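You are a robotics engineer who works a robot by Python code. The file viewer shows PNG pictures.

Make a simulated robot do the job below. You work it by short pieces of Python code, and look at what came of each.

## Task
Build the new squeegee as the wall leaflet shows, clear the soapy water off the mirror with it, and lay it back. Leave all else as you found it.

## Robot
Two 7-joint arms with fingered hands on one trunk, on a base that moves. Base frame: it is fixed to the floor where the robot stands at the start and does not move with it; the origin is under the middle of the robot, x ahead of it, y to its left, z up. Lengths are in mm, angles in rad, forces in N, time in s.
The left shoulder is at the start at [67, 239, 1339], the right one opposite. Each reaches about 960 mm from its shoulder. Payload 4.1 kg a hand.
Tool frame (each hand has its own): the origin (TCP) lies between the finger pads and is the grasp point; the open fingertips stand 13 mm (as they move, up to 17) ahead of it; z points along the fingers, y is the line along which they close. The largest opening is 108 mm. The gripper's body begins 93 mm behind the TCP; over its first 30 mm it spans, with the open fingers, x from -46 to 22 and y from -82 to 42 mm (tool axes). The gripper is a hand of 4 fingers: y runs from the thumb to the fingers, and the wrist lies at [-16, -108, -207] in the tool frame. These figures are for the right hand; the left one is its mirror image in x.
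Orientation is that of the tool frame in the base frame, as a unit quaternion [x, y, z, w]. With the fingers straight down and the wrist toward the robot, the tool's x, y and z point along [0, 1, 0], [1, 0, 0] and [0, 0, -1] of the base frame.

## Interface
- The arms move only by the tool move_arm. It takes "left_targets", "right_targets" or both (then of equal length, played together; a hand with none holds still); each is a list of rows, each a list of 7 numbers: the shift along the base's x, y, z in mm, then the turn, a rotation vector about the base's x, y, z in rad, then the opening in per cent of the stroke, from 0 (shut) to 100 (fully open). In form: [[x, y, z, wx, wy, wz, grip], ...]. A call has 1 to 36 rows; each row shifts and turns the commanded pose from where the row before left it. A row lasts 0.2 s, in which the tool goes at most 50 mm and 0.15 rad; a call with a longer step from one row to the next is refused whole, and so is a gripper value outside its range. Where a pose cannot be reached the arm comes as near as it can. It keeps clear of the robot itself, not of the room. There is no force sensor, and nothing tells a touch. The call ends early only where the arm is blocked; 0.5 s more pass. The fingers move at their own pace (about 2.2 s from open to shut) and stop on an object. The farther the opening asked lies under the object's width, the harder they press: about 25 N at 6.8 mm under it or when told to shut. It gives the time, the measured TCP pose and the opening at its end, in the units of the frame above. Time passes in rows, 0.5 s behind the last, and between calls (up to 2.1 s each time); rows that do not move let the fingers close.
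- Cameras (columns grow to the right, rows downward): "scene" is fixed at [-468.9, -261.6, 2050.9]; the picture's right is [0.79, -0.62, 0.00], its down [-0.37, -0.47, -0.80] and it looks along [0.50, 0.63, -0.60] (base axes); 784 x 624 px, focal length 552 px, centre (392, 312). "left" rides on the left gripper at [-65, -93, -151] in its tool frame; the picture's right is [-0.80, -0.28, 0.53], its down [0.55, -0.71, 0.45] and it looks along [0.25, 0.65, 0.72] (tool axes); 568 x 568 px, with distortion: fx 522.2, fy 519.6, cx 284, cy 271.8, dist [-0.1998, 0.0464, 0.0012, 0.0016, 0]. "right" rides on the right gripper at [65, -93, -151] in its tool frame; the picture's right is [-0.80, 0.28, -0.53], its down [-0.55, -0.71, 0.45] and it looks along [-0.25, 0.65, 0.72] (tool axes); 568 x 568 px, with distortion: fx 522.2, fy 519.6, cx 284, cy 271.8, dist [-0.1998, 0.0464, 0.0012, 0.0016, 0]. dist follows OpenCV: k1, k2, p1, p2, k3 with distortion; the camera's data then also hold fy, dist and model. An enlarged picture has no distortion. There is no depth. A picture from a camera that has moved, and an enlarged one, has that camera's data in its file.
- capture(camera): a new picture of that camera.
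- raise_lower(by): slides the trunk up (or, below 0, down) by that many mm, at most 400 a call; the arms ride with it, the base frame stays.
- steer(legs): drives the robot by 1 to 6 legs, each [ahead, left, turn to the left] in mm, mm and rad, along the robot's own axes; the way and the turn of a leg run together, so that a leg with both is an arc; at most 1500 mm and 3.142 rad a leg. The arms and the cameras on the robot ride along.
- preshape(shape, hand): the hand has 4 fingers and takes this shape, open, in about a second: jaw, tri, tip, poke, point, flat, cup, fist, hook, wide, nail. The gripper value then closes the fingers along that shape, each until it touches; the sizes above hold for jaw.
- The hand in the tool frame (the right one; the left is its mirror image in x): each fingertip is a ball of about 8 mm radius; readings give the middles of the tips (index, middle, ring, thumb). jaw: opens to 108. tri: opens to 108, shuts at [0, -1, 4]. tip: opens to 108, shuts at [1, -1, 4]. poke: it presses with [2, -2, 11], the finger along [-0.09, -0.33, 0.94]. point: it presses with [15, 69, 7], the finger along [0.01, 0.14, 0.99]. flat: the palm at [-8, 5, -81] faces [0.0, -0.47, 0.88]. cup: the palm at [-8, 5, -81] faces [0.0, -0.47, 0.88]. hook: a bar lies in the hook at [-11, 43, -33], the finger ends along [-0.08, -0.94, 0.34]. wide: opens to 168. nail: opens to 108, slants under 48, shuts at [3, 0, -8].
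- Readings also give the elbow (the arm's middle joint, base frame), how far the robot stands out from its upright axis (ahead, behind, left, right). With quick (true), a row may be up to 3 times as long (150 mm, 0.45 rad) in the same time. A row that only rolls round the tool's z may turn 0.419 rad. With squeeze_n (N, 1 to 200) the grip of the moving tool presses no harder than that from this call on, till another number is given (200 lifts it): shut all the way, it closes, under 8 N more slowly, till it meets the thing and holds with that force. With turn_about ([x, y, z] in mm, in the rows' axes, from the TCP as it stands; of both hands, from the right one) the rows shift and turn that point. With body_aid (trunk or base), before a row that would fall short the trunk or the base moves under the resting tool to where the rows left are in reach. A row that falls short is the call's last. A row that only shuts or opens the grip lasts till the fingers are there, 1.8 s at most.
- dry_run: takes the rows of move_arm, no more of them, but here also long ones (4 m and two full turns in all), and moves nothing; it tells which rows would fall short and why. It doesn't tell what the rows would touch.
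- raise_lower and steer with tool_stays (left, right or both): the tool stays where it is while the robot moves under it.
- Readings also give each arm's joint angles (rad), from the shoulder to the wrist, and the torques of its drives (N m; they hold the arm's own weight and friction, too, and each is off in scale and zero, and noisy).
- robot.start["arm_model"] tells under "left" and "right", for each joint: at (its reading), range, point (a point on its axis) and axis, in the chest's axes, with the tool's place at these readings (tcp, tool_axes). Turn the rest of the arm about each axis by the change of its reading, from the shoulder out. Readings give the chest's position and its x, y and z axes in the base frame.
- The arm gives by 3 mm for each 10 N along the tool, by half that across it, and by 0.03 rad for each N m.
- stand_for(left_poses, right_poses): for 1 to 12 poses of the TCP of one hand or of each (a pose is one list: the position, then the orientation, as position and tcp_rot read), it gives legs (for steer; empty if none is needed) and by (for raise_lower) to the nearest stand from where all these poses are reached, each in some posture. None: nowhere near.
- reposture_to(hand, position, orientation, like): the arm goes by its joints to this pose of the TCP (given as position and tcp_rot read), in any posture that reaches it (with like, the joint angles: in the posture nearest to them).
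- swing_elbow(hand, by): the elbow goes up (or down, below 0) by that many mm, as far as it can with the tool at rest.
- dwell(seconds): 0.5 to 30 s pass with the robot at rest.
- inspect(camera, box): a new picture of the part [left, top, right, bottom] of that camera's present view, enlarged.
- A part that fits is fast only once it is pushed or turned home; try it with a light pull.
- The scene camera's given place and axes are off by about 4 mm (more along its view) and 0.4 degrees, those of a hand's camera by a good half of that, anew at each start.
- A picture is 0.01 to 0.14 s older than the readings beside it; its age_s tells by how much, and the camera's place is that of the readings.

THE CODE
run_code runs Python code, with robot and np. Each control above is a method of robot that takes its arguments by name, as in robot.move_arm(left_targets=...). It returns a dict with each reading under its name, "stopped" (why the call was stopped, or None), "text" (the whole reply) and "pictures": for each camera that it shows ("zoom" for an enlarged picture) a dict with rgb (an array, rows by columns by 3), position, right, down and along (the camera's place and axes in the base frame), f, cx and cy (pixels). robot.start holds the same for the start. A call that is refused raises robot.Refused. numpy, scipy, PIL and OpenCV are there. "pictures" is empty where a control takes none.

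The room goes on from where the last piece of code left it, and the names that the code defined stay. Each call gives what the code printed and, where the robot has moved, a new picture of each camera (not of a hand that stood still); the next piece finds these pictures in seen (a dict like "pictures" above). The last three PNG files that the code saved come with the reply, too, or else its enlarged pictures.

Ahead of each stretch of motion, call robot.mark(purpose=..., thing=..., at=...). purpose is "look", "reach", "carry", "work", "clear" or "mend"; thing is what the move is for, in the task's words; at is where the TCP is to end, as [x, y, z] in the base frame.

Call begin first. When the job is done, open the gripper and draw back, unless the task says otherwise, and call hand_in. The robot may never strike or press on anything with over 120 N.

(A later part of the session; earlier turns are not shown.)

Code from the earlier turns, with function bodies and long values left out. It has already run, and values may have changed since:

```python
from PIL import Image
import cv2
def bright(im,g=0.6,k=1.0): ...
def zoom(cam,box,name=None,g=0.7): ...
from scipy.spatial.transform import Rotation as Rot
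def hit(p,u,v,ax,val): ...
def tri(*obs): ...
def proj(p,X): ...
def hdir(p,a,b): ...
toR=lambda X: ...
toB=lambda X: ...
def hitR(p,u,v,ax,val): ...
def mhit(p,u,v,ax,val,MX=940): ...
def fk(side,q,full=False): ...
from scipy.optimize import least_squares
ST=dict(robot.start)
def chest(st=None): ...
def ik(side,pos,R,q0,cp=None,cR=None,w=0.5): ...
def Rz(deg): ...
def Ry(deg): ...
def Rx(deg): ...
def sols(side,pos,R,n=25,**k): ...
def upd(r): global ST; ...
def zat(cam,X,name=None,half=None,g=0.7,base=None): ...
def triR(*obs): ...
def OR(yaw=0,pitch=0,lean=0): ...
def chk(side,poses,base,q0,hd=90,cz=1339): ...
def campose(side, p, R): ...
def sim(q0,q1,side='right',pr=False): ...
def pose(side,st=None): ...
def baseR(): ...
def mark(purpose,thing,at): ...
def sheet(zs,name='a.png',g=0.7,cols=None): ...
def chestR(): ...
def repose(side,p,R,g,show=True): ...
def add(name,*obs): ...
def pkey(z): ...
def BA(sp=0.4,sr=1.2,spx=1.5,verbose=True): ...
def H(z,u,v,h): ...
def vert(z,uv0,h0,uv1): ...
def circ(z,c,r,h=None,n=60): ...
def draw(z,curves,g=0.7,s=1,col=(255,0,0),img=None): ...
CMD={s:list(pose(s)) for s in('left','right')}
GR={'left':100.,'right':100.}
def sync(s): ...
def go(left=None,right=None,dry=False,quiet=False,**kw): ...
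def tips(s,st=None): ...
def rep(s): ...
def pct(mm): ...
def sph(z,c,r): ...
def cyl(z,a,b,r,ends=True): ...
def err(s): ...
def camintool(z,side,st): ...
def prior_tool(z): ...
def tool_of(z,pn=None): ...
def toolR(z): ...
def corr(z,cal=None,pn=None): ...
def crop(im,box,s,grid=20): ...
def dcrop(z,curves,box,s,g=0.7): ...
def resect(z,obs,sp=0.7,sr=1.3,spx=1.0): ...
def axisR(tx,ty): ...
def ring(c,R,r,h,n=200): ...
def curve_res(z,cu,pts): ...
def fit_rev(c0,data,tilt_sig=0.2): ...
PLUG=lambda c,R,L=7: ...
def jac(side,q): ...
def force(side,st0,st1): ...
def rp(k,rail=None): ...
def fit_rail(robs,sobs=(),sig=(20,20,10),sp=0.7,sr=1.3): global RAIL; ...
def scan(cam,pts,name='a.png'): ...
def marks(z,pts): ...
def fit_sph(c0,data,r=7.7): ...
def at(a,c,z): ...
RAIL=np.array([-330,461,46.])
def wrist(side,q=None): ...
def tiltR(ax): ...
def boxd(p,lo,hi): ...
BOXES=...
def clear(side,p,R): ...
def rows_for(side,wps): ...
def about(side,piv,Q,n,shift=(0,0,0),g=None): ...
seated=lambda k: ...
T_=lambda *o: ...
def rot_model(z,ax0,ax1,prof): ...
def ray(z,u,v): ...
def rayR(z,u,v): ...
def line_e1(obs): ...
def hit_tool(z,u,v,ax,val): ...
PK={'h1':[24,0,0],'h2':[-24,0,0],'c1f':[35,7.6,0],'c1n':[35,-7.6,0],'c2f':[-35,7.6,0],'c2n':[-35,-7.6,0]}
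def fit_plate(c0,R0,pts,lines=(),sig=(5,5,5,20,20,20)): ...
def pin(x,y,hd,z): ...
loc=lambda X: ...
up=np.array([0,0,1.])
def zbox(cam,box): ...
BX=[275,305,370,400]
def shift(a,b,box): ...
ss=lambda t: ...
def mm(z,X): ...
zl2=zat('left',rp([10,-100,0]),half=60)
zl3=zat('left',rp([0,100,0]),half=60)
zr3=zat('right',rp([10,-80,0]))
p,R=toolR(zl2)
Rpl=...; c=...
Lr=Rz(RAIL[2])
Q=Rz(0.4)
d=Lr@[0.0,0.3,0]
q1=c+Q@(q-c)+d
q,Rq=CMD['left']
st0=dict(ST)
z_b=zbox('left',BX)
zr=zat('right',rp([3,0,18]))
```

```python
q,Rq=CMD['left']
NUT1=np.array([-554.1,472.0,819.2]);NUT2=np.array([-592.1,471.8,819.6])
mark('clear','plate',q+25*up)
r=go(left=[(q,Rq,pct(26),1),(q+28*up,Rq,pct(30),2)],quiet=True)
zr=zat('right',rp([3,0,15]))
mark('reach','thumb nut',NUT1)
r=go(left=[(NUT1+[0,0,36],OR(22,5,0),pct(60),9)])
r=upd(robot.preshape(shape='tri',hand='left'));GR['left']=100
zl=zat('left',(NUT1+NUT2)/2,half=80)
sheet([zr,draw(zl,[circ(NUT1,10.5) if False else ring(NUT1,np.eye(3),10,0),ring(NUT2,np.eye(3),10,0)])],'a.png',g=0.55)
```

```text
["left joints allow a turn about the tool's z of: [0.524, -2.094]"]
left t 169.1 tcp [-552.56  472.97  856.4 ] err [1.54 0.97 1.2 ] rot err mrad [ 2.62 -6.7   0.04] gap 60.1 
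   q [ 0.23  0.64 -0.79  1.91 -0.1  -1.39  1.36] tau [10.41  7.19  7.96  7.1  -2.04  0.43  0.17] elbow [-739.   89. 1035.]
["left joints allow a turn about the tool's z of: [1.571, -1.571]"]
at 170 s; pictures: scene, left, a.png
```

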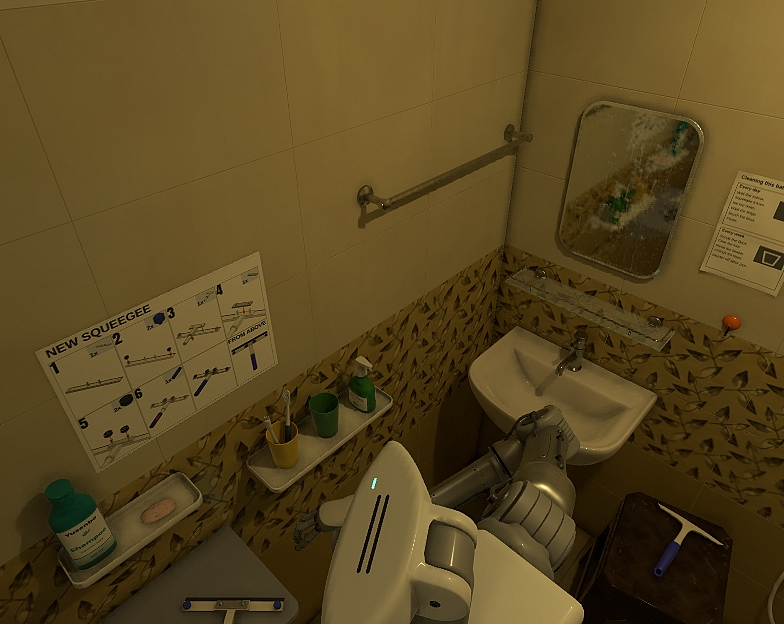

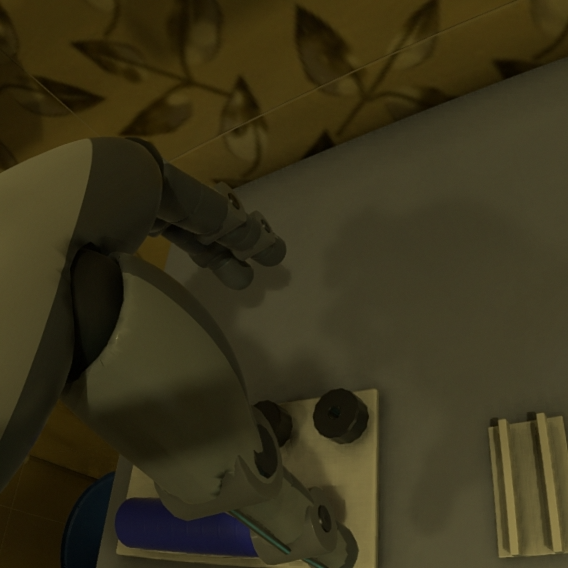

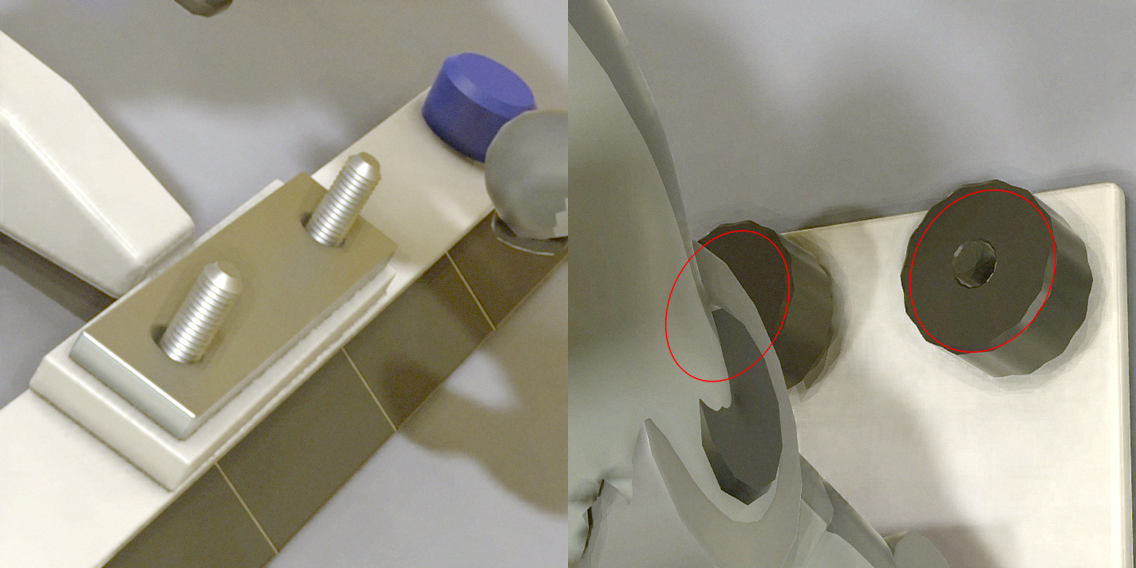

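```python
N1=H(zl,406,263,819.2);p,R=toolR(zl);print(N1,p,CMD['left'][0])
CMD['left'][0]=p+(NUT1-N1)*[1,1,0]*0.5;N1=N1+(NUT1-N1)*[1,1,0]*0.5
Rn=OR(22,5,0);nest=np.array([0,2.3,3.5])
pg=N1+[0,0,-5.5]-Rn@nest;print(pg)
g=pct(33)
r=go(left=[(pg+[0,0,28],Rn,pct(60),4),(pg+[0,0,18],Rn,g,4),(pg,Rn,g,3)])
T=tips('left');print(ST['left_fingertips'],T)
zl=zat('left',N1,half=80);zr=zat('right',N1)
sheet([draw(zl,[ring(N1,np.eye(3),10,0),[T[0]],[T[1]],[T[3]]]),draw(zr,[ring(N1,np.eye(3),10,0),[T[0]],[T[1]],[T[3]]])],'a.png',g=0.55)
```

```text
[-555.03  472.82  819.2 ] [-552.77  472.38  856.57] [-554.1  472.   855.2]
[-553.59  470.    816.99]
left t 172.9 tcp [-551.28  470.05  818.4 ] err [2.31 0.04 1.41] rot err mrad [ 4.36 -4.39 -1.83] gap 35.2 
   q [ 0.21  0.62 -0.81  1.8  -0.15 -1.29  1.4 ] tau [ 9.56  6.66  5.9   5.37 -1.13  0.08 -0.01] elbow [-734.   77. 1029.]
["left joints allow a turn about the tool's z of: [1.571, -1.92]"]
[[-9.4, 23.6, 4.3], [9.8, 23.9, 3.5], [27.3, -8.3, -59.9], [1.7, -24.8, 3.1]] [[-551.45  495.72  816.28]
 [-569.36  488.77  817.  ]
 [-571.84  447.09  877.16]
 [-543.72  446.76  813.08]]
at 173 s; pictures: scene, left, a.png
```

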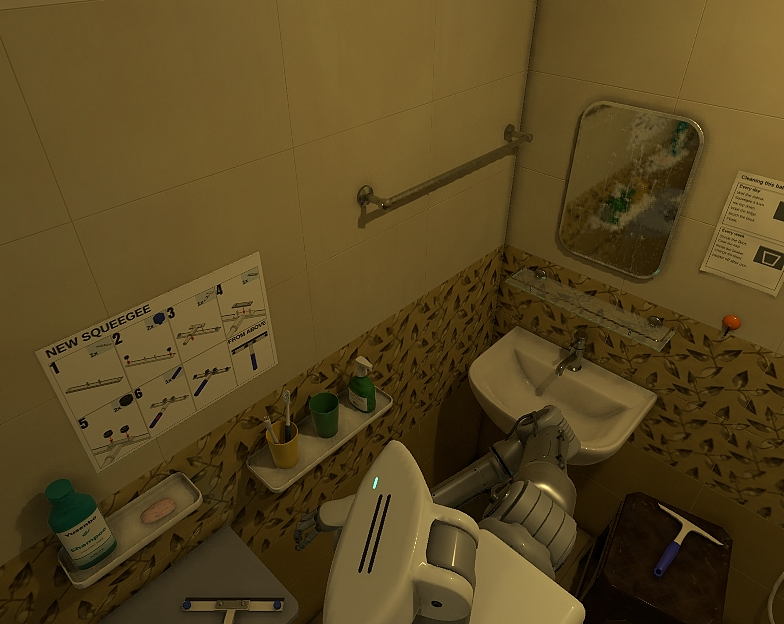

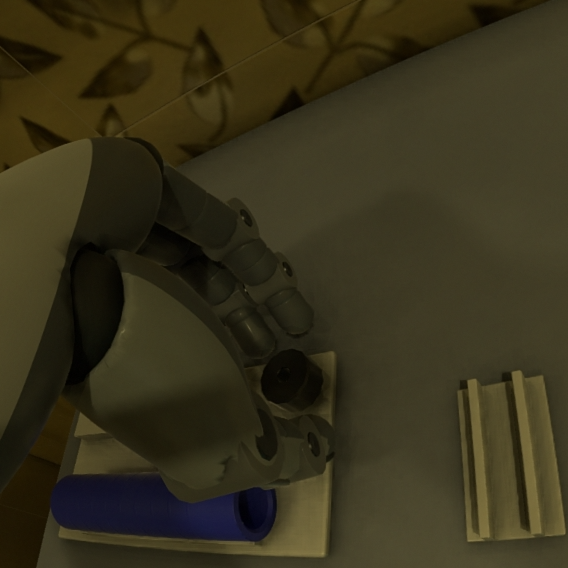

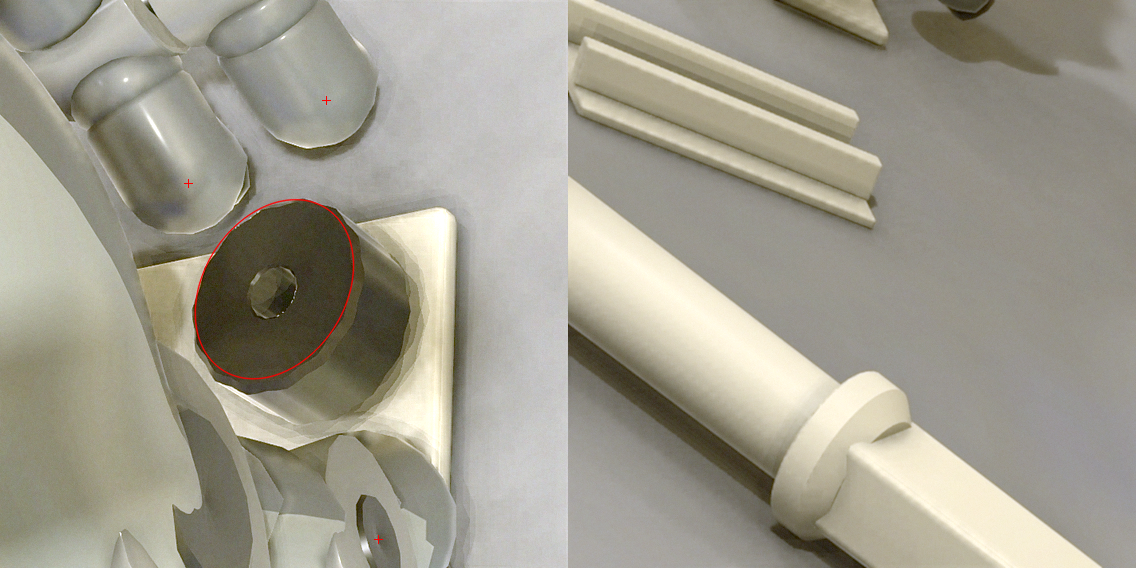

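```python
N1b=H(zl,272,292,819.2);p,R=toolR(zl);print(N1b,p,R.T@(N1b+[0,0,-5.5]-p))
for h in (818,820.5): print(h,R.T@(H(zl,272,292,h)+[0,0,-5.5]-p))
print(T_((zl,272,292),(z_nut if 'z_nut' in globals() else zl,272,292))if False else '')
```

```text
[-554.51  471.77  819.2 ] [-551.88  469.91  818.87] [1.78 2.24 5.38]
818 [2.34 3.04 6.66]
820.5 [1.16 1.37 4.  ]
at 173 s; pictures: none, as the robot has not moved
```

```python
q=CMD['left'][0]+Rn@[1.2,0,0.9]
r=go(left=[(q,Rn,pct(28),1),(q,Rn,0,1),(q,Rn,0,2)],squeeze_n=12)
print(ST['left_fingertips'])
BN=[245,330,345,430]
z_n0=zbox('left',BN)
mark('carry','thumb nut',rp('stud1'))
r=go(left=[(q+4*up,Rn,0,1),(q+24*up,Rn,0,3)])
z_n1=zbox('left',BN)
print(ST['left_fingertips'])
sheet([z_n0,z_n1],'a.png',g=0.5)
```

```text
left t 175.1 tcp [-551.92  469.13  819.7 ] err [ 2.81 -0.49  3.61] rot err mrad [ 0.64 -6.93  0.06] gap 13.1 
   q [ 0.21  0.62 -0.81  1.81 -0.14 -1.29  1.4 ] tau [ 8.24  7.71  6.02  3.95 -1.34 -0.08  0.04] elbow [-730.   81. 1031.]
["left joints allow a turn about the tool's z of: [6.283, -2.094]"]
[[-8.8, 10.6, 4.1], [9.7, 11.3, 3.8], [26.6, -7.8, -66.0], [1.3, -18.8, 2.9]]
left t 176.4 tcp [-553.01  470.61  841.3 ] err [1.72 0.98 1.21] rot err mrad [ 4.14 -2.49  0.19] gap 12.3 
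   q [ 0.23  0.65 -0.81  1.87 -0.12 -1.35  1.39] tau [11.01  6.66  7.11  7.65 -2.34  0.35  0.03] elbow [-740.   87. 1034.]
["left joints allow a turn about the tool's z of: [1.571, -1.745]"]
[[-10.2, 11.3, 3.3], [9.7, 11.3, 3.8], [27.3, -3.8, -71.1], [1.3, -18.8, 2.9]]
at 176 s; pictures: scene, left, a.png
```

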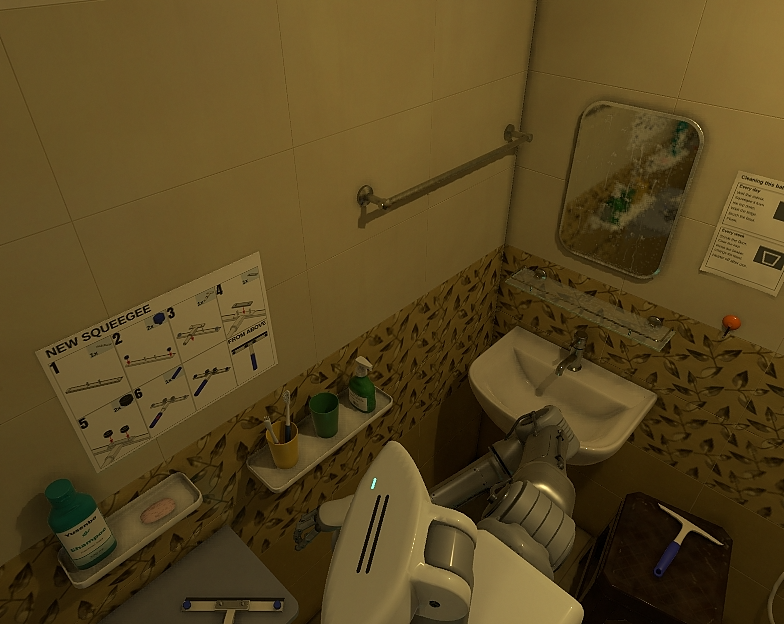

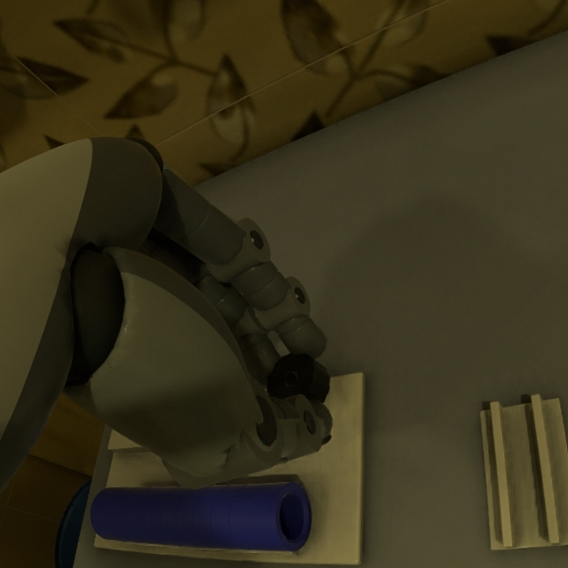

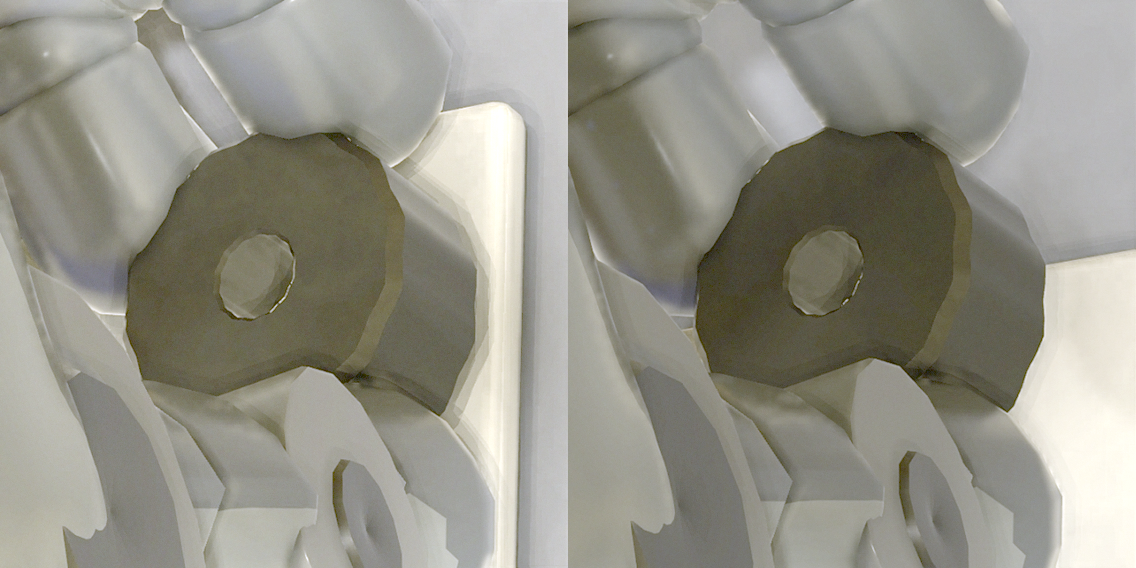

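```python
q=CMD['left'][0]
Rs=OR(58,5,0);ps=rp('stud1')+[0,0,8+16.8]-Rs@[0,0,-1.5]
w=[(q+[25,3,12],OR(26,5,0),0,1),(ps+[-25,0,3],OR(54,5,0),0,6),(ps,Rs,0,2)]
go(left=w+[(ps-20*up,Rs,0,1)]+[(ps-20*up,OR(y,5,0),0,3) for y in range(40,-121,-20)][:8],dry=True)
```

```text
clearance left (np.float64(-18.04233042688484), 'wrist', 'shelfA')
Traceback (most recent call last):
  File "code156", line 4, in <module>
    go(left=w+[(ps-20*up,Rs,0,1)]+[(ps-20*up,OR(y,5,0),0,3) for y in range(40,-121,-20)][:8],dry=True)
    ~~^^^^^^^^^^^^^^^^^^^^^^^^^^^^^^^^^^^^^^^^^^^^^^^^^^^^^^^^^^^^^^^^^^^^^^^^^^^^^^^^^^^^^^^^^^^^^^^^
  File "code32", line 19, in go
    if w: rows,*e=rows_for(s,w);a[s+'_targets']=rows;end[s]=e
                  ~~~~~~~~^^^^^
  File "code79", line 17, in rows_for
    assert worst[0]>=min(MARGIN,c_start-0.5),('too near',worst)
           ^^^^^^^^^^^^^^^^^^^^^^^^^^^^^^^^^
AssertionError: ('too near', (np.float64(-18.04233042688484), 'wrist', 'shelfA'))
at 176 s; pictures: none, as the robot has not moved
```

```python
print(BOXES)
for k in ('stud1','stud2'):
    print(k,rp(k))
    for y in range(60,-121,-15):
        Ry_=OR(y,5,0);P=rp(k)+[0,0,10]
        print(y,[round(float(clear('left',P+[0,0,dz],Ry_)[0])) for dz in (0,-6)],clear('left',P,Ry_)[1:],(P+Ry_@[16,-108,-207]).round())
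```

```text
{'shelfA': ([-537, 568, 1035], [-265, 665, 1270]), 'shelfB': ([-127, 535, 940], [330, 665, 1170]), 'wall': ([-2000, 662, 0], [2000, 900, 2500]), 'table': ([-715, 363, 770], [-213, 665, 799.7])}
stud1 [-335.42  490.87  828.77]
60 [72, 72] ('cam', 'shelfB') [-235.  414. 1036.]
45 [92, 92] ('cam', 'shelfB') [-258.  391. 1036.]
30 [93, 98] ('knuckle', 'shelfA') [-286.  374. 1036.]
15 [91, 96] ('knuckle', 'shelfA') [-318.  365. 1036.]
0 [89, 94] ('knuckle', 'shelfA') [-351.  365. 1036.]
-15 [87, 92] ('knuckle', 'shelfA') [-383.  374. 1036.]
-30 [86, 91] ('knuckle', 'shelfA') [-412.  390. 1036.]
-45 [79, 83] ('palm', 'shelfA') [-436.  413. 1036.]
-60 [68, 68] ('wrist', 'shelfA') [-452.  442. 1036.]
-75 [36, 36] ('wrist', 'shelfA') [-461.  474. 1036.]
-90 [3, 3] ('wrist', 'shelfA') [-461.  507. 1036.]
-105 [-29, -28] ('wrist', 'shelfA') [-453.  539. 1036.]
-120 [-58, -53] ('wrist', 'shelfA') [-436.  568. 1036.]
stud2 [-302.71  455.93  828.77]
60 [70, 70] ('cam', 'shelfB') [-202.  379. 1036.]
45 [99, 99] ('cam', 'shelfB') [-225.  356. 1036.]
30 [110, 104] ('knuckle', 'table') [-254.  339. 1036.]
15 [110, 104] ('knuckle', 'table') [-286.  330. 1036.]
0 [110, 104] ('knuckle', 'table') [-319.  330. 1036.]
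-15 [110, 104] ('knuckle', 'table') [-351.  339. 1036.]
-30 [109, 104] ('knuckle', 'shelfA') [-379.  355. 1036.]
-45 [108, 104] ('knuckle', 'shelfA') [-403.  378. 1036.]
-60 [98, 101] ('palm', 'shelfA') [-420.  407. 1036.]
-75 [71, 71] ('wrist', 'shelfA') [-428.  439. 1036.]
-90 [38, 38] ('wrist', 'shelfA') [-428.  472. 1036.]
-105 [6, 6] ('wrist', 'shelfA') [-420.  504. 1036.]
-120 [-23, -22] ('wrist', 'shelfA') [-404.  533. 1036.]
at 176 s; pictures: none, as the robot has not moved
```

```python
r=go(left=w+[(ps-18*up,Rs,0,1)]+[(ps-18*up,OR(y,5,0),0,3) for y in np.linspace(58,-80,7)[1:]],dry=True)
assert 'every row' in r['text']
r=go(left=w)
z_n2=zbox('left',BN)
print(ST['left_fingertips'])
zl2=zat('left',rp([12,100,0]),half=60);zl3=zat('left',rp([10,-24,10]),half=60);zr=zat('right',rp([0,20,30]));zr3=zat('right',rp([10,-80,0]))
sheet([z_n2,marks(zr,['stud1','stud2','seamFo','lipF'])],'a.png',g=0.5);sheet([marks(zl2,['lipF','rFF','seamFo']),marks(zl3,['stud2','seam3']),marks(zr3,['lipN','seam4'])],'b.png')
```

```text
28 rows; every row is in reach
left fingertips at the last pose, as now bent (base frame): [[-390.0, 431.0, 831.0], [-396.0, 449.0, 831.0], [-422.0, 459.0, 904.0], [-422.0, 432.0, 829.0]]
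left t 178.8 tcp [-332.89  492.31  851.6 ] err [ 2.64  1.37 -0.48] rot err mrad [ 7.92 -0.49 -2.16] gap 10.8 
   q [ 0.51 -0.03 -0.84  1.32 -0.34 -1.9   1.85] tau [13.96 -1.76  3.74  8.33 -2.26 -0.05  0.21] elbow [-477.  177. 1012.]
["left joints allow a turn about the tool's z of: [5.411, -0.349]"]
[[-10.2, 11.3, 3.3], [10.7, 9.8, 4.5], [27.3, -3.8, -71.1], [0.5, -18.0, 3.0]]
at 179 s; pictures: scene, left, a.png, b.png
```

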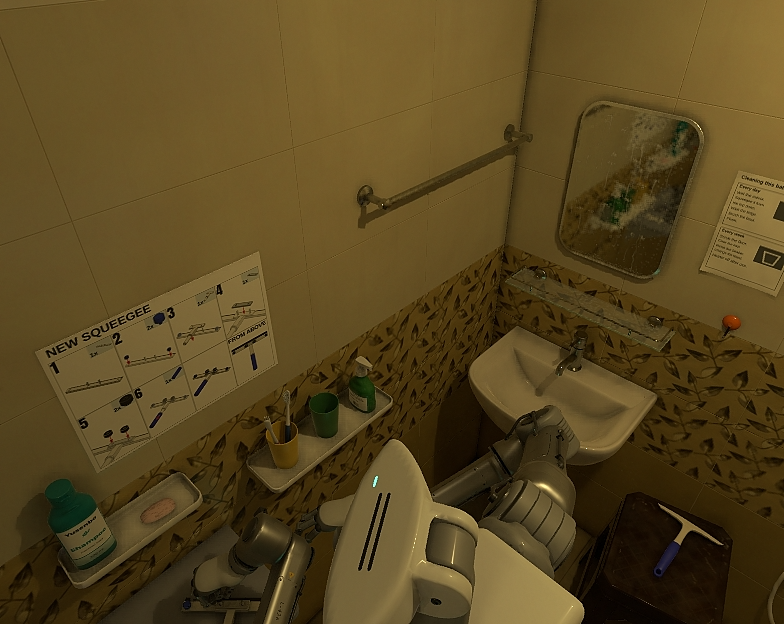

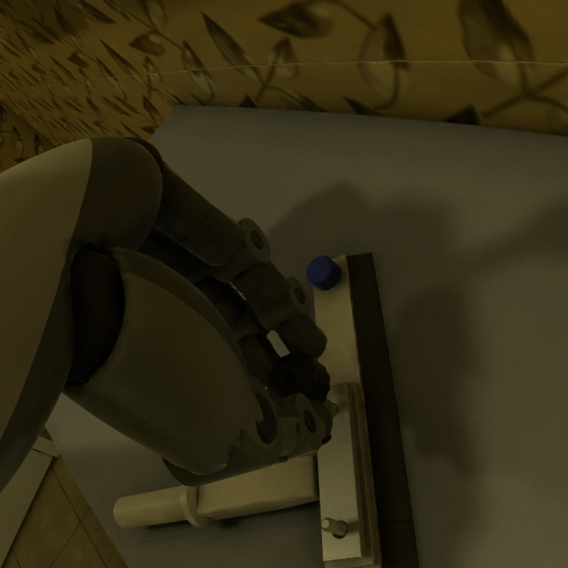

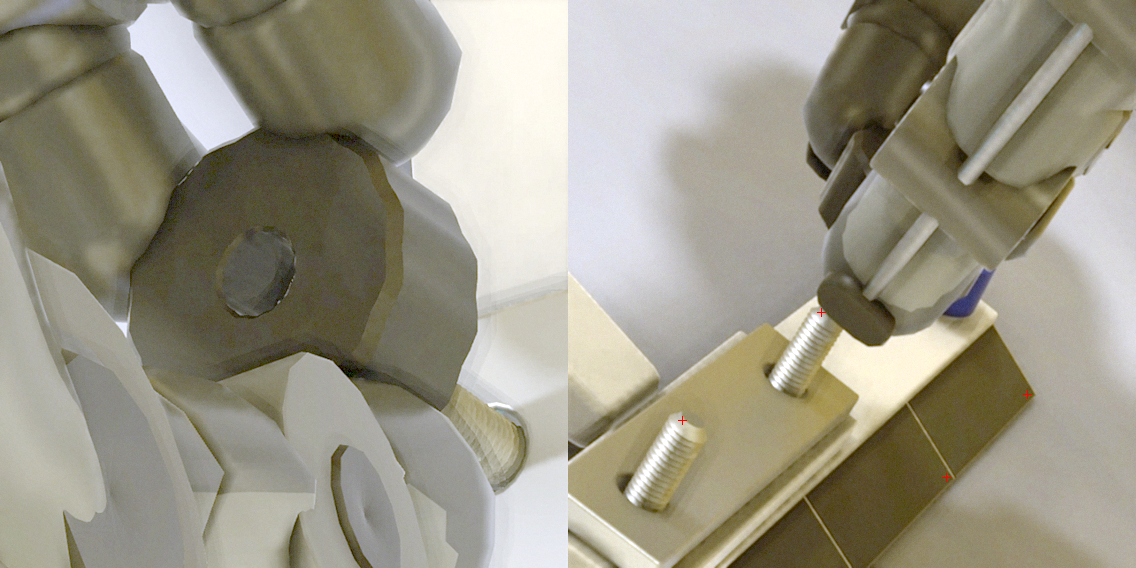

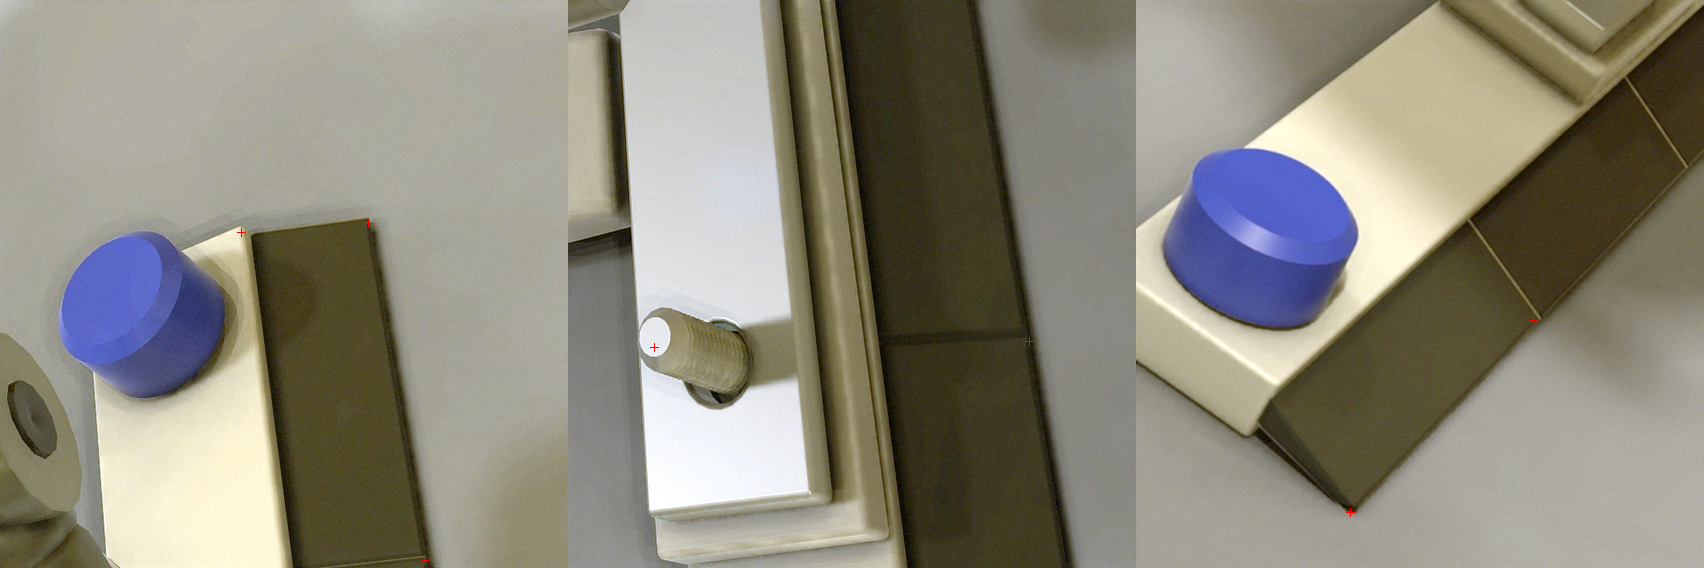

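```python
fit_rail([(zl2,'lipF',369,218),(zl2,'rFF',243,227),(zl2,'seamFo',427,556),(zl3,'stud2',87,337),(zl3,'seam3',461,334),(zr,'stud2',121,421),(zr,'seamFo',387,480),(zr,'lipF',467,395),(zr3,'lipN',216,512),(zr3,'seam4',404,320)],sig=(0.5,0.5,0.2),sp=1.0)
def big(z,box,s,g=0.45):
    l,t,r_,b=box;im=z['rgb'][t:b,l:r_].astype(float)/255;im=(np.clip(im/np.percentile(im,97),0,1)**g*255).astype(np.uint8)
    return cv2.resize(im,None,fx=s,fy=s,interpolation=cv2.INTER_CUBIC)
Image.fromarray(big(zl,[170,180,450,440],3)).save('a.png')
Image.fromarray(big(z_n2,[110,110,500,430],3)).save('b.png')
Image.fromarray(big(zr,[200,90,400,360],4)).save('c.png')
```

```text
left [ 0.46 -0.36  0.11  0.07 -0.36 -0.71]
right [-0.48 -0.15 -0.37 -0.5  -0.64  1.49]
RAIL [-319.02  473.68   43.11] res [ 1.2  0.2  0.4  0.4 -1.  -1.2 -0.3  1.7  0.  -0.9  0.  -0.6 -1.5 -0.9  0.4  1.1  2.7 -0.  -1.3  0.6]
at 179 s; pictures: a.png, b.png, c.png
```

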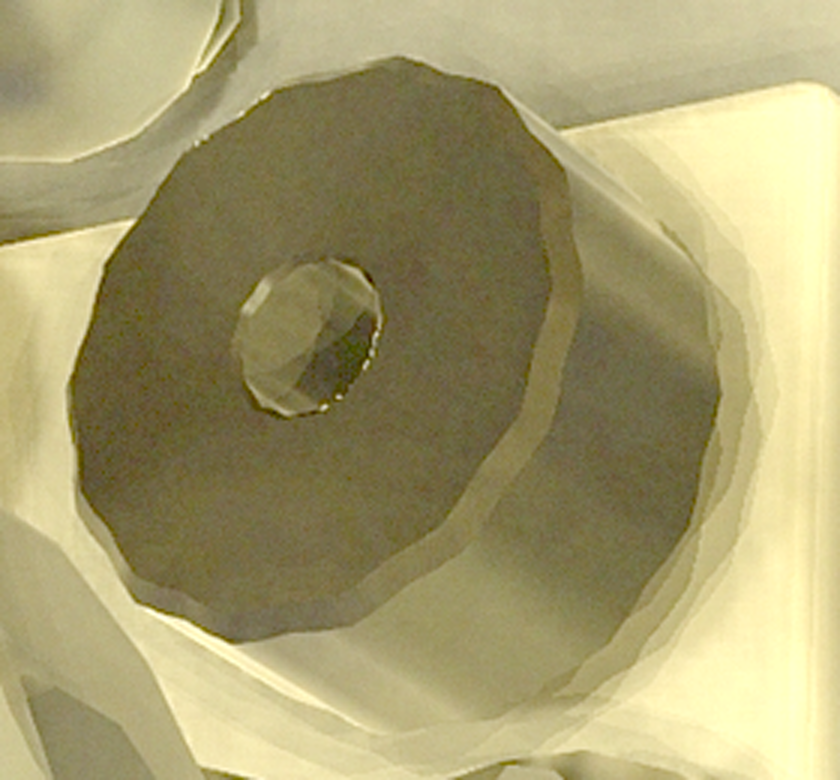

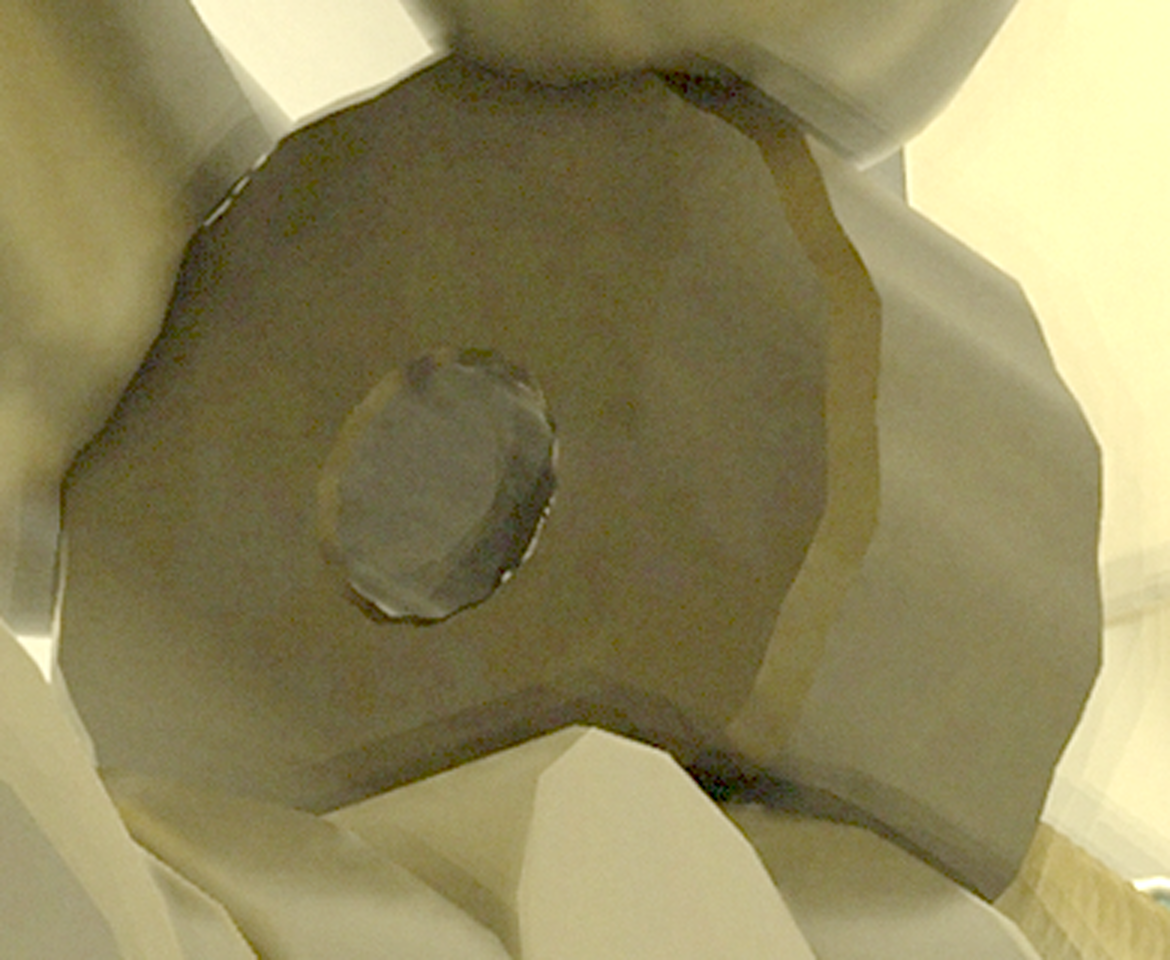

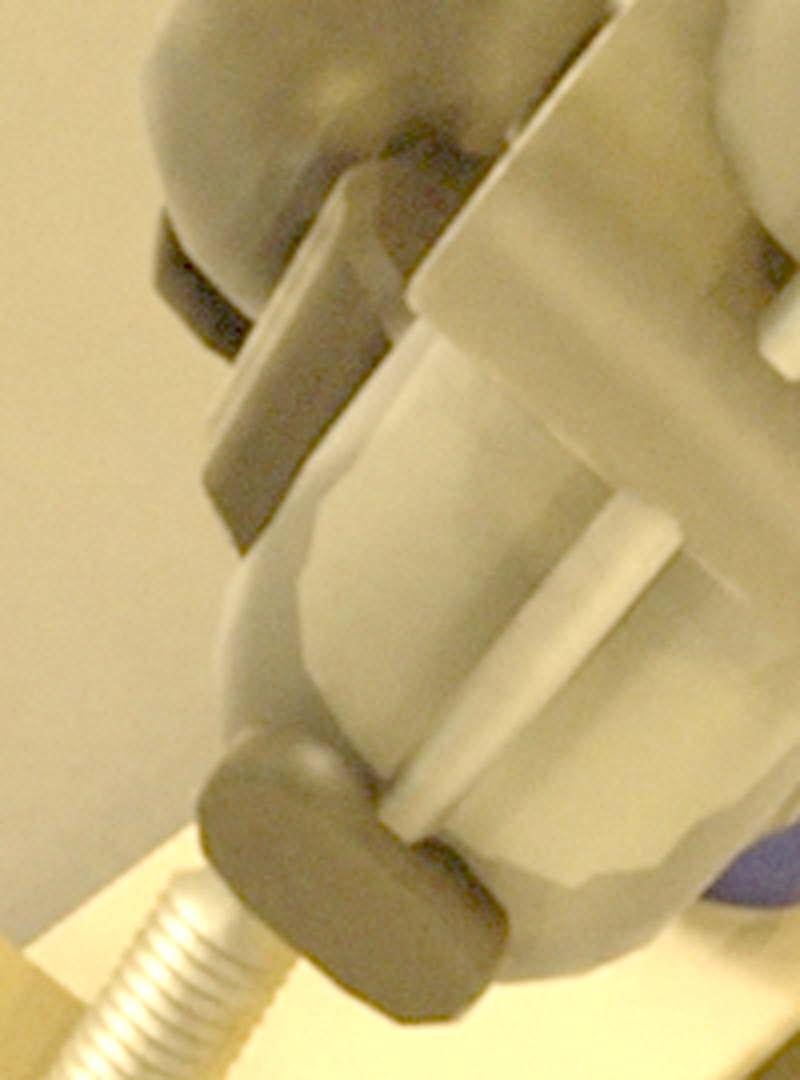

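```python
U=lambda pts,o,s:np.array(pts,float)/s+o
pre=[U([(398,58),(270,95),(190,150),(105,265),(68,400),(130,565),(200,605),(290,612),(350,590),(440,525),(520,410),(548,290),(540,190),(497,90)],(170,180),3),
U([(568,180),(582,290),(550,430),(470,545),(355,622),(240,643),(140,603)],(170,180),3),
U([(690,255),(720,385),(690,525),(610,645),(500,715),(385,735)],(170,180),3),
U([(320,257),(375,280),(383,325),(365,375),(325,410),(285,417),(245,395),(233,345),(255,285)],(170,180),3)]
def f(x):
    c=np.array([x[0],x[1],819.2]);I=np.eye(3)
    return np.concatenate([curve_res(zl,ring(c,I,r,h),p_) for (r,h),p_ in zip([(x[2],0),(x[3],x[4]),(x[3],x[5]),(x[6],0)],pre)])
s=least_squares(f,[*N1b[:2],10,10.8,-0.8,-11,2.6]);print(s.x,np.sqrt((s.fun**2).mean()))
NR=[(s.x[2],0),(s.x[3],s.x[4]),(s.x[3],s.x[5]),(s.x[6],0)]
cur=[U([(450,57),(290,135),(195,230),(65,480),(58,660),(100,770),(650,75),(755,145),(825,300),(825,500),(780,600),(735,720)],(110,110),3),
U([(805,135),(840,225),(881,295),(878,520),(830,625),(785,755)],(110,110),3),
U([(1018,280),(1060,380),(1101,450),(1102,660),(1055,770),(1005,890)],(110,110),3),
U([(470,347),(535,385),(557,450),(545,520),(505,582),(430,623),(375,615),(335,565),(317,490),(345,420),(405,362)],(110,110),3)]
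rr=[U([(380,160),(375,225),(405,280)],(200,90),4),U([(340,190),(352,250),(390,325)],(200,90),4),U([(203,478),(222,520),(241,552)],(200,90),4)]
p,R=toolR(zl2)
c0=p+R@[0,0,-1]
cL,RL_=fit_rev(c0,[(z_n2,r,h,p_) for (r,h),p_ in zip(NR,cur)])
cN,RN=fit_rev(c0,[(z_n2,r,h,p_) for (r,h),p_ in zip(NR,cur)]+[(zr,r,h,p_) for (r,h),p_ in zip(NR,rr)])
print(R.T@(cL-p),R.T@(cN-p),R.T@RN[:,2],'top',loc(cN),'bottom',loc(cN-16.8*RN[:,2]))
sheet([draw(z,[ring(cN,RN,r,h) for r,h in NR]) for z in (z_n2,zr)],'a.png')
```

```text
[-554.49  471.92   10.22   10.93   -0.82  -10.24    3.15] 1.3157986840406029
centre [-334.32  491.97  850.99] axis [ 0.01 -0.04  1.  ] rms 2.0
centre [-332.9   491.9   852.71] axis [-0.   -0.03  1.  ] rms 2.23
[0.11 0.6  0.8 ] [-0.61 -0.48 -1.01] [ 0.02  0.07 -1.  ] top [ 2.32 22.79 45.06] bottom [ 2.68 23.16 28.26]
at 179 s; pictures: a.png
```

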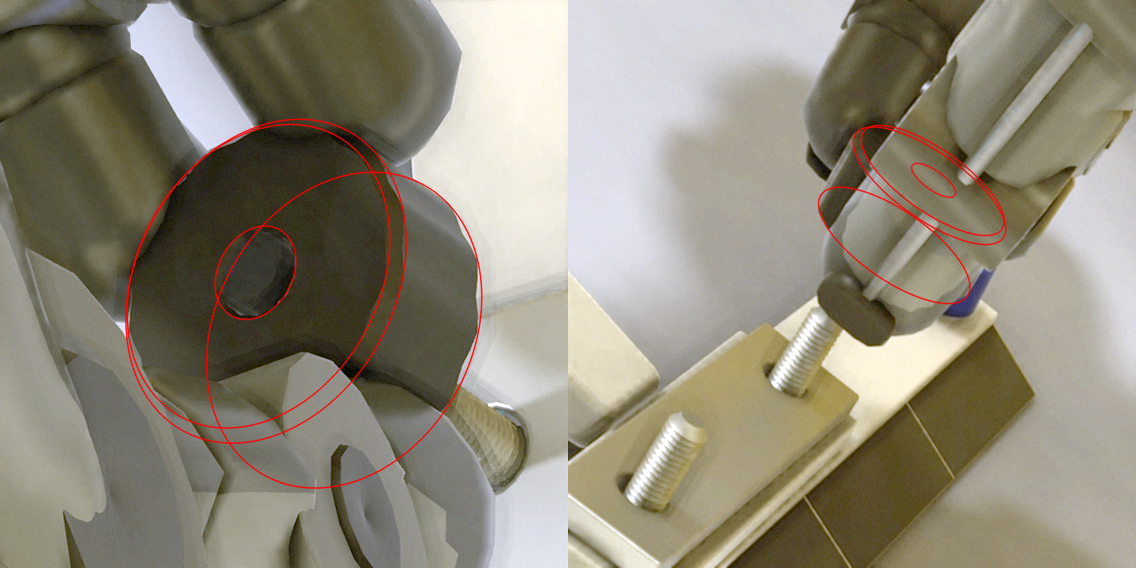

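```python
CMD['left'][0]=p.copy()
nT=R.T@(cN-p);aT=R.T@RN[:,2]
def align(a,b=np.array([0,0,1.])):
    v=np.cross(a,b);s=np.linalg.norm(v);return Rot.from_rotvec(v/s*np.arctan2(s,a@b)).as_matrix() if s>1e-9 else np.eye(3)
S1=rp([0.2,23.85,21.1])
r=go(left=about('left',cN,align(RN[:,2]),3,S1+[0,0,16.8+1.5]-cN,0))
z_n3=zbox('left',BN)
print(ST['left_fingertips'],shift(z_n2,z_n3,[200,210,320,330]))
zl2=zat('left',rp([12,100,0]),half=60);zl3=zat('left',rp([10,-24,10]),half=60);zr=zat('right',rp([0,20,30]));zr3=zat('right',rp([10,-80,0]))
sheet([z_n3,marks(zr,['stud1','stud2','seamFo','lipF'])],'a.png',g=0.5);sheet([marks(zl2,['lipF','rFF','seamFo']),marks(zl3,['stud2','seam3']),marks(zr3,['lipN','seam4'])],'b.png')
```

```text
left t 179.9 tcp [-336.76  490.77  846.5 ] err [-0.78 -0.23  0.41] rot err mrad [ 3.98  3.05 -0.83] gap 11.5 
   q [ 0.54 -0.   -0.88  1.31 -0.26 -1.92  1.88] tau [14.46 -1.42  4.18  7.56 -2.4  -0.31  0.07] elbow [-486.  185. 1018.]
["left joints allow a turn about the tool's z of: [5.236, -0.349]"]
[[-10.2, 11.3, 3.3], [10.7, 9.8, 4.5], [27.3, -3.8, -71.1], [0.5, -18.0, 3.0]] (-1, 0, 0.69)
at 180 s; pictures: scene, left, a.png, b.png
```

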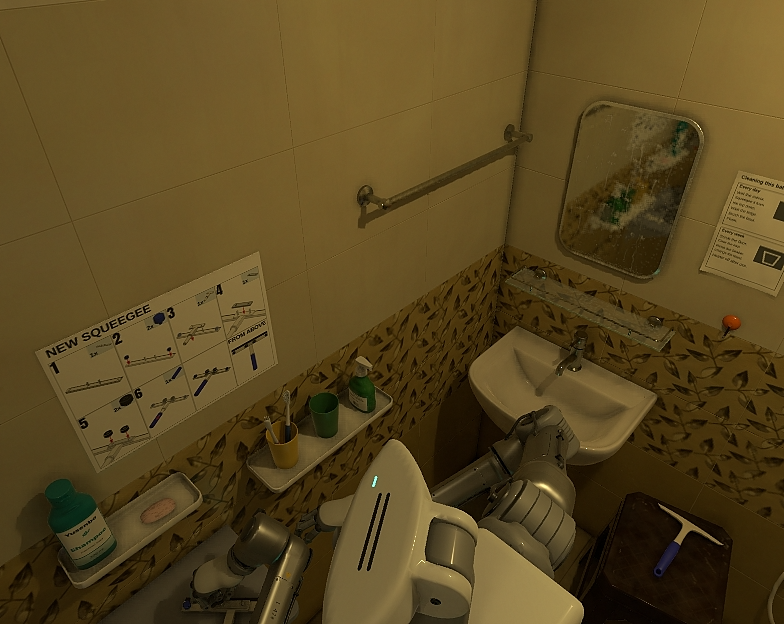

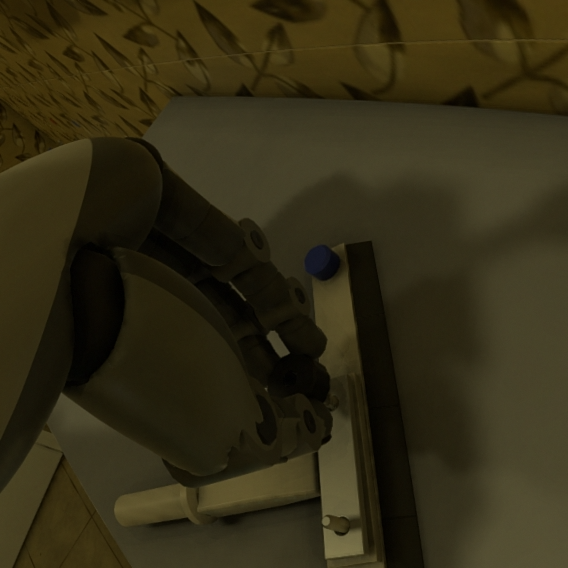

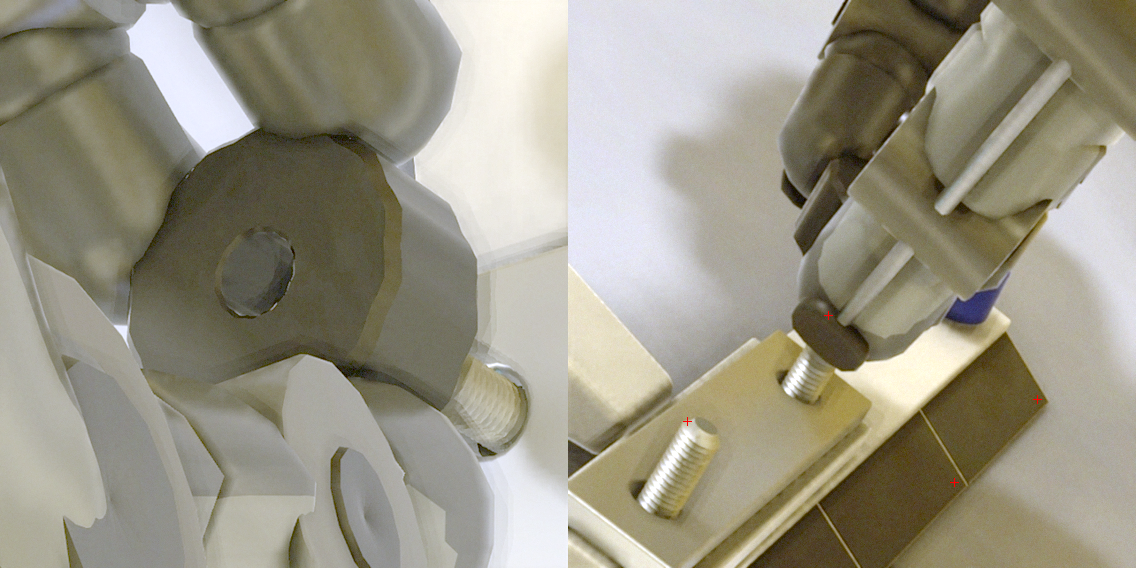

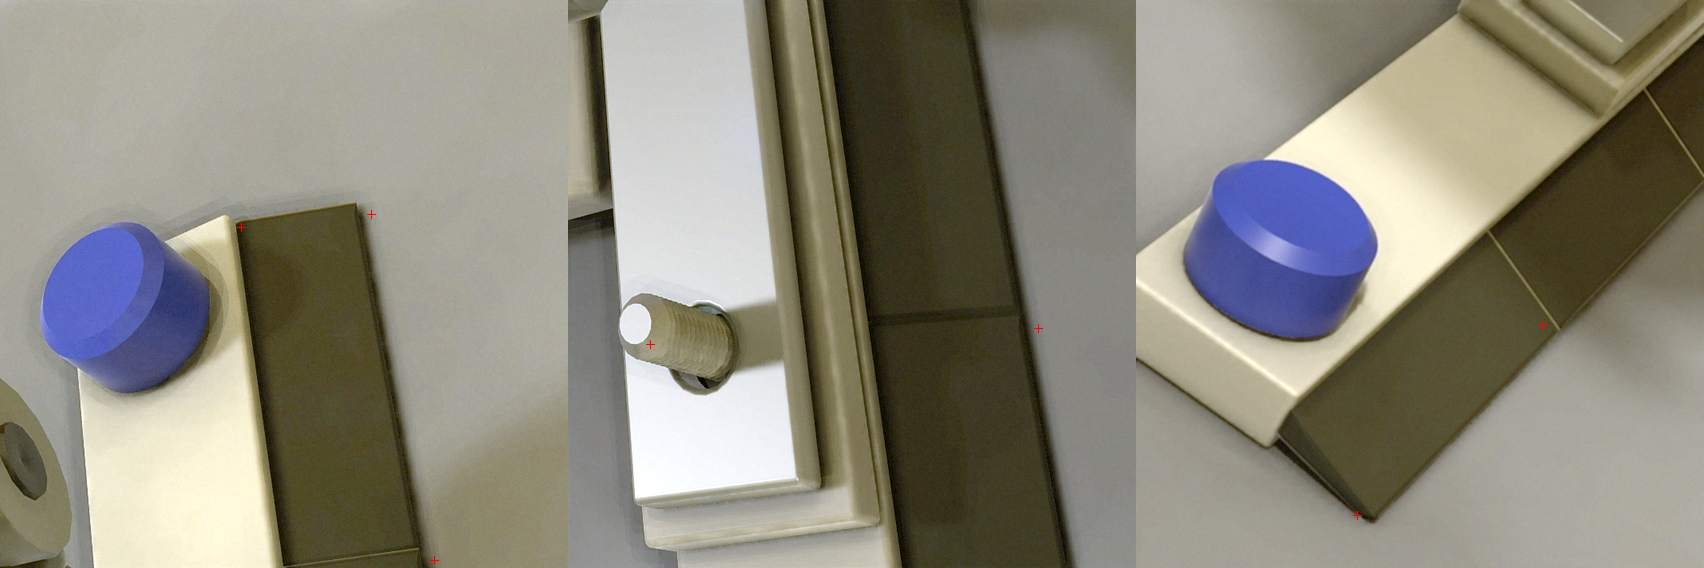

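```python
fit_rail([(zl2,'lipF',356,204),(zl2,'rFF',228,215),(zl2,'seamFo',419,548),(zl3,'stud2',67,326),(zl3,'seam3',450,313),(zr,'stud2',135,427),(zr,'seamFo',399,485),(zr,'lipF',480,402),(zr3,'lipN',236,521),(zr3,'seam4',424,330)],sig=(0.2,0.2,0.1),sp=1.0)
p,R=toolR(zl2);cN=p+R@nT;a=R@aT
print('top',loc(cN),'bottom',loc(cN-16.8*a),a.round(3),p,CMD['left'][0])
RN=align(np.array([0,0,1.]),a);S1=rp([0.2,23.85,21.1])
sheet([draw(z,[ring(cN,RN,r,h) for r,h in NR]+[ring(S1,np.eye(3),3,-12),ring(S1,np.eye(3),3,-1),ring(cN,RN,3,-16.8)]) for z in (z_n3,zr)],'a.png')
```

```text
left [ 1.61 -0.04 -0.89  0.06 -0.68  0.11]
right [-1.08 -1.3  -0.49 -0.49 -0.93  0.37]
RAIL [-319.02  473.71   43.1 ] res [ 1.7 -0.4 -0.2  1.3 -0.6  0.  -1.6  0.6  1.9 -1.3 -0.4 -0.8 -0.4  0.1  0.4  0.4  2.7 -0.2 -2.   0.4]
top [-0.04 23.49 39.35] bottom [-0.13 23.5  22.55] [0. 0. 1.] [-335.9   490.6   846.05] [-335.97  490.99  846.09]
at 180 s; pictures: a.png
```

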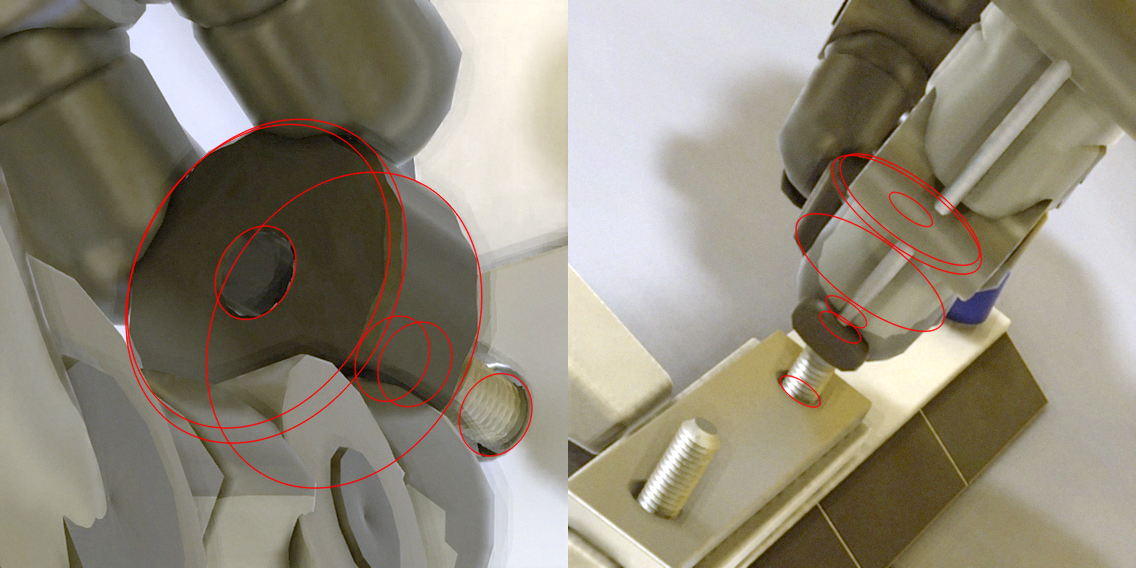

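```python
CMD['left'][0]=p.copy();q,Rq=CMD['left'];Lr=Rz(RAIL[2]);d=Lr@[0.25,0.35,0]
st0=dict(ST)
r=go(left=[(q+d-1*up,Rq,0,1),(q+d-6*up,Rq,0,3)])
print(force('left',st0,ST),ST['left_fingertips'])
z_n4=zbox('left',BN);print(shift(z_n3,z_n4,[200,210,320,330]))
BR=[150,80,250,180]
zr=zat('right',rp([0,20,30]))
sheet([z_n4,zr],'a.png',g=0.5)
```

```text
left t 181.2 tcp [-335.47  491.28  838.8 ] err [ 0.49  0.25 -1.25] rot err mrad [ 3.98  3.05 -0.83] gap 10.6 
   q [ 0.54 -0.01 -0.88  1.29 -0.26 -1.91  1.88] tau [14.68 -1.82  3.86  8.12 -2.38 -0.35  0.13] elbow [-483.  184. 1015.]
["left joints allow a turn about the tool's z of: [5.236, -0.349]"]
[-0.57  0.43 -0.75] [[-8.6, 10.6, 4.4], [8.5, 10.4, 3.8], [27.3, -3.8, -71.1], [1.4, -19.2, 2.8]]
(7, 5, 0.7)
at 181 s; pictures: scene, left, a.png
```

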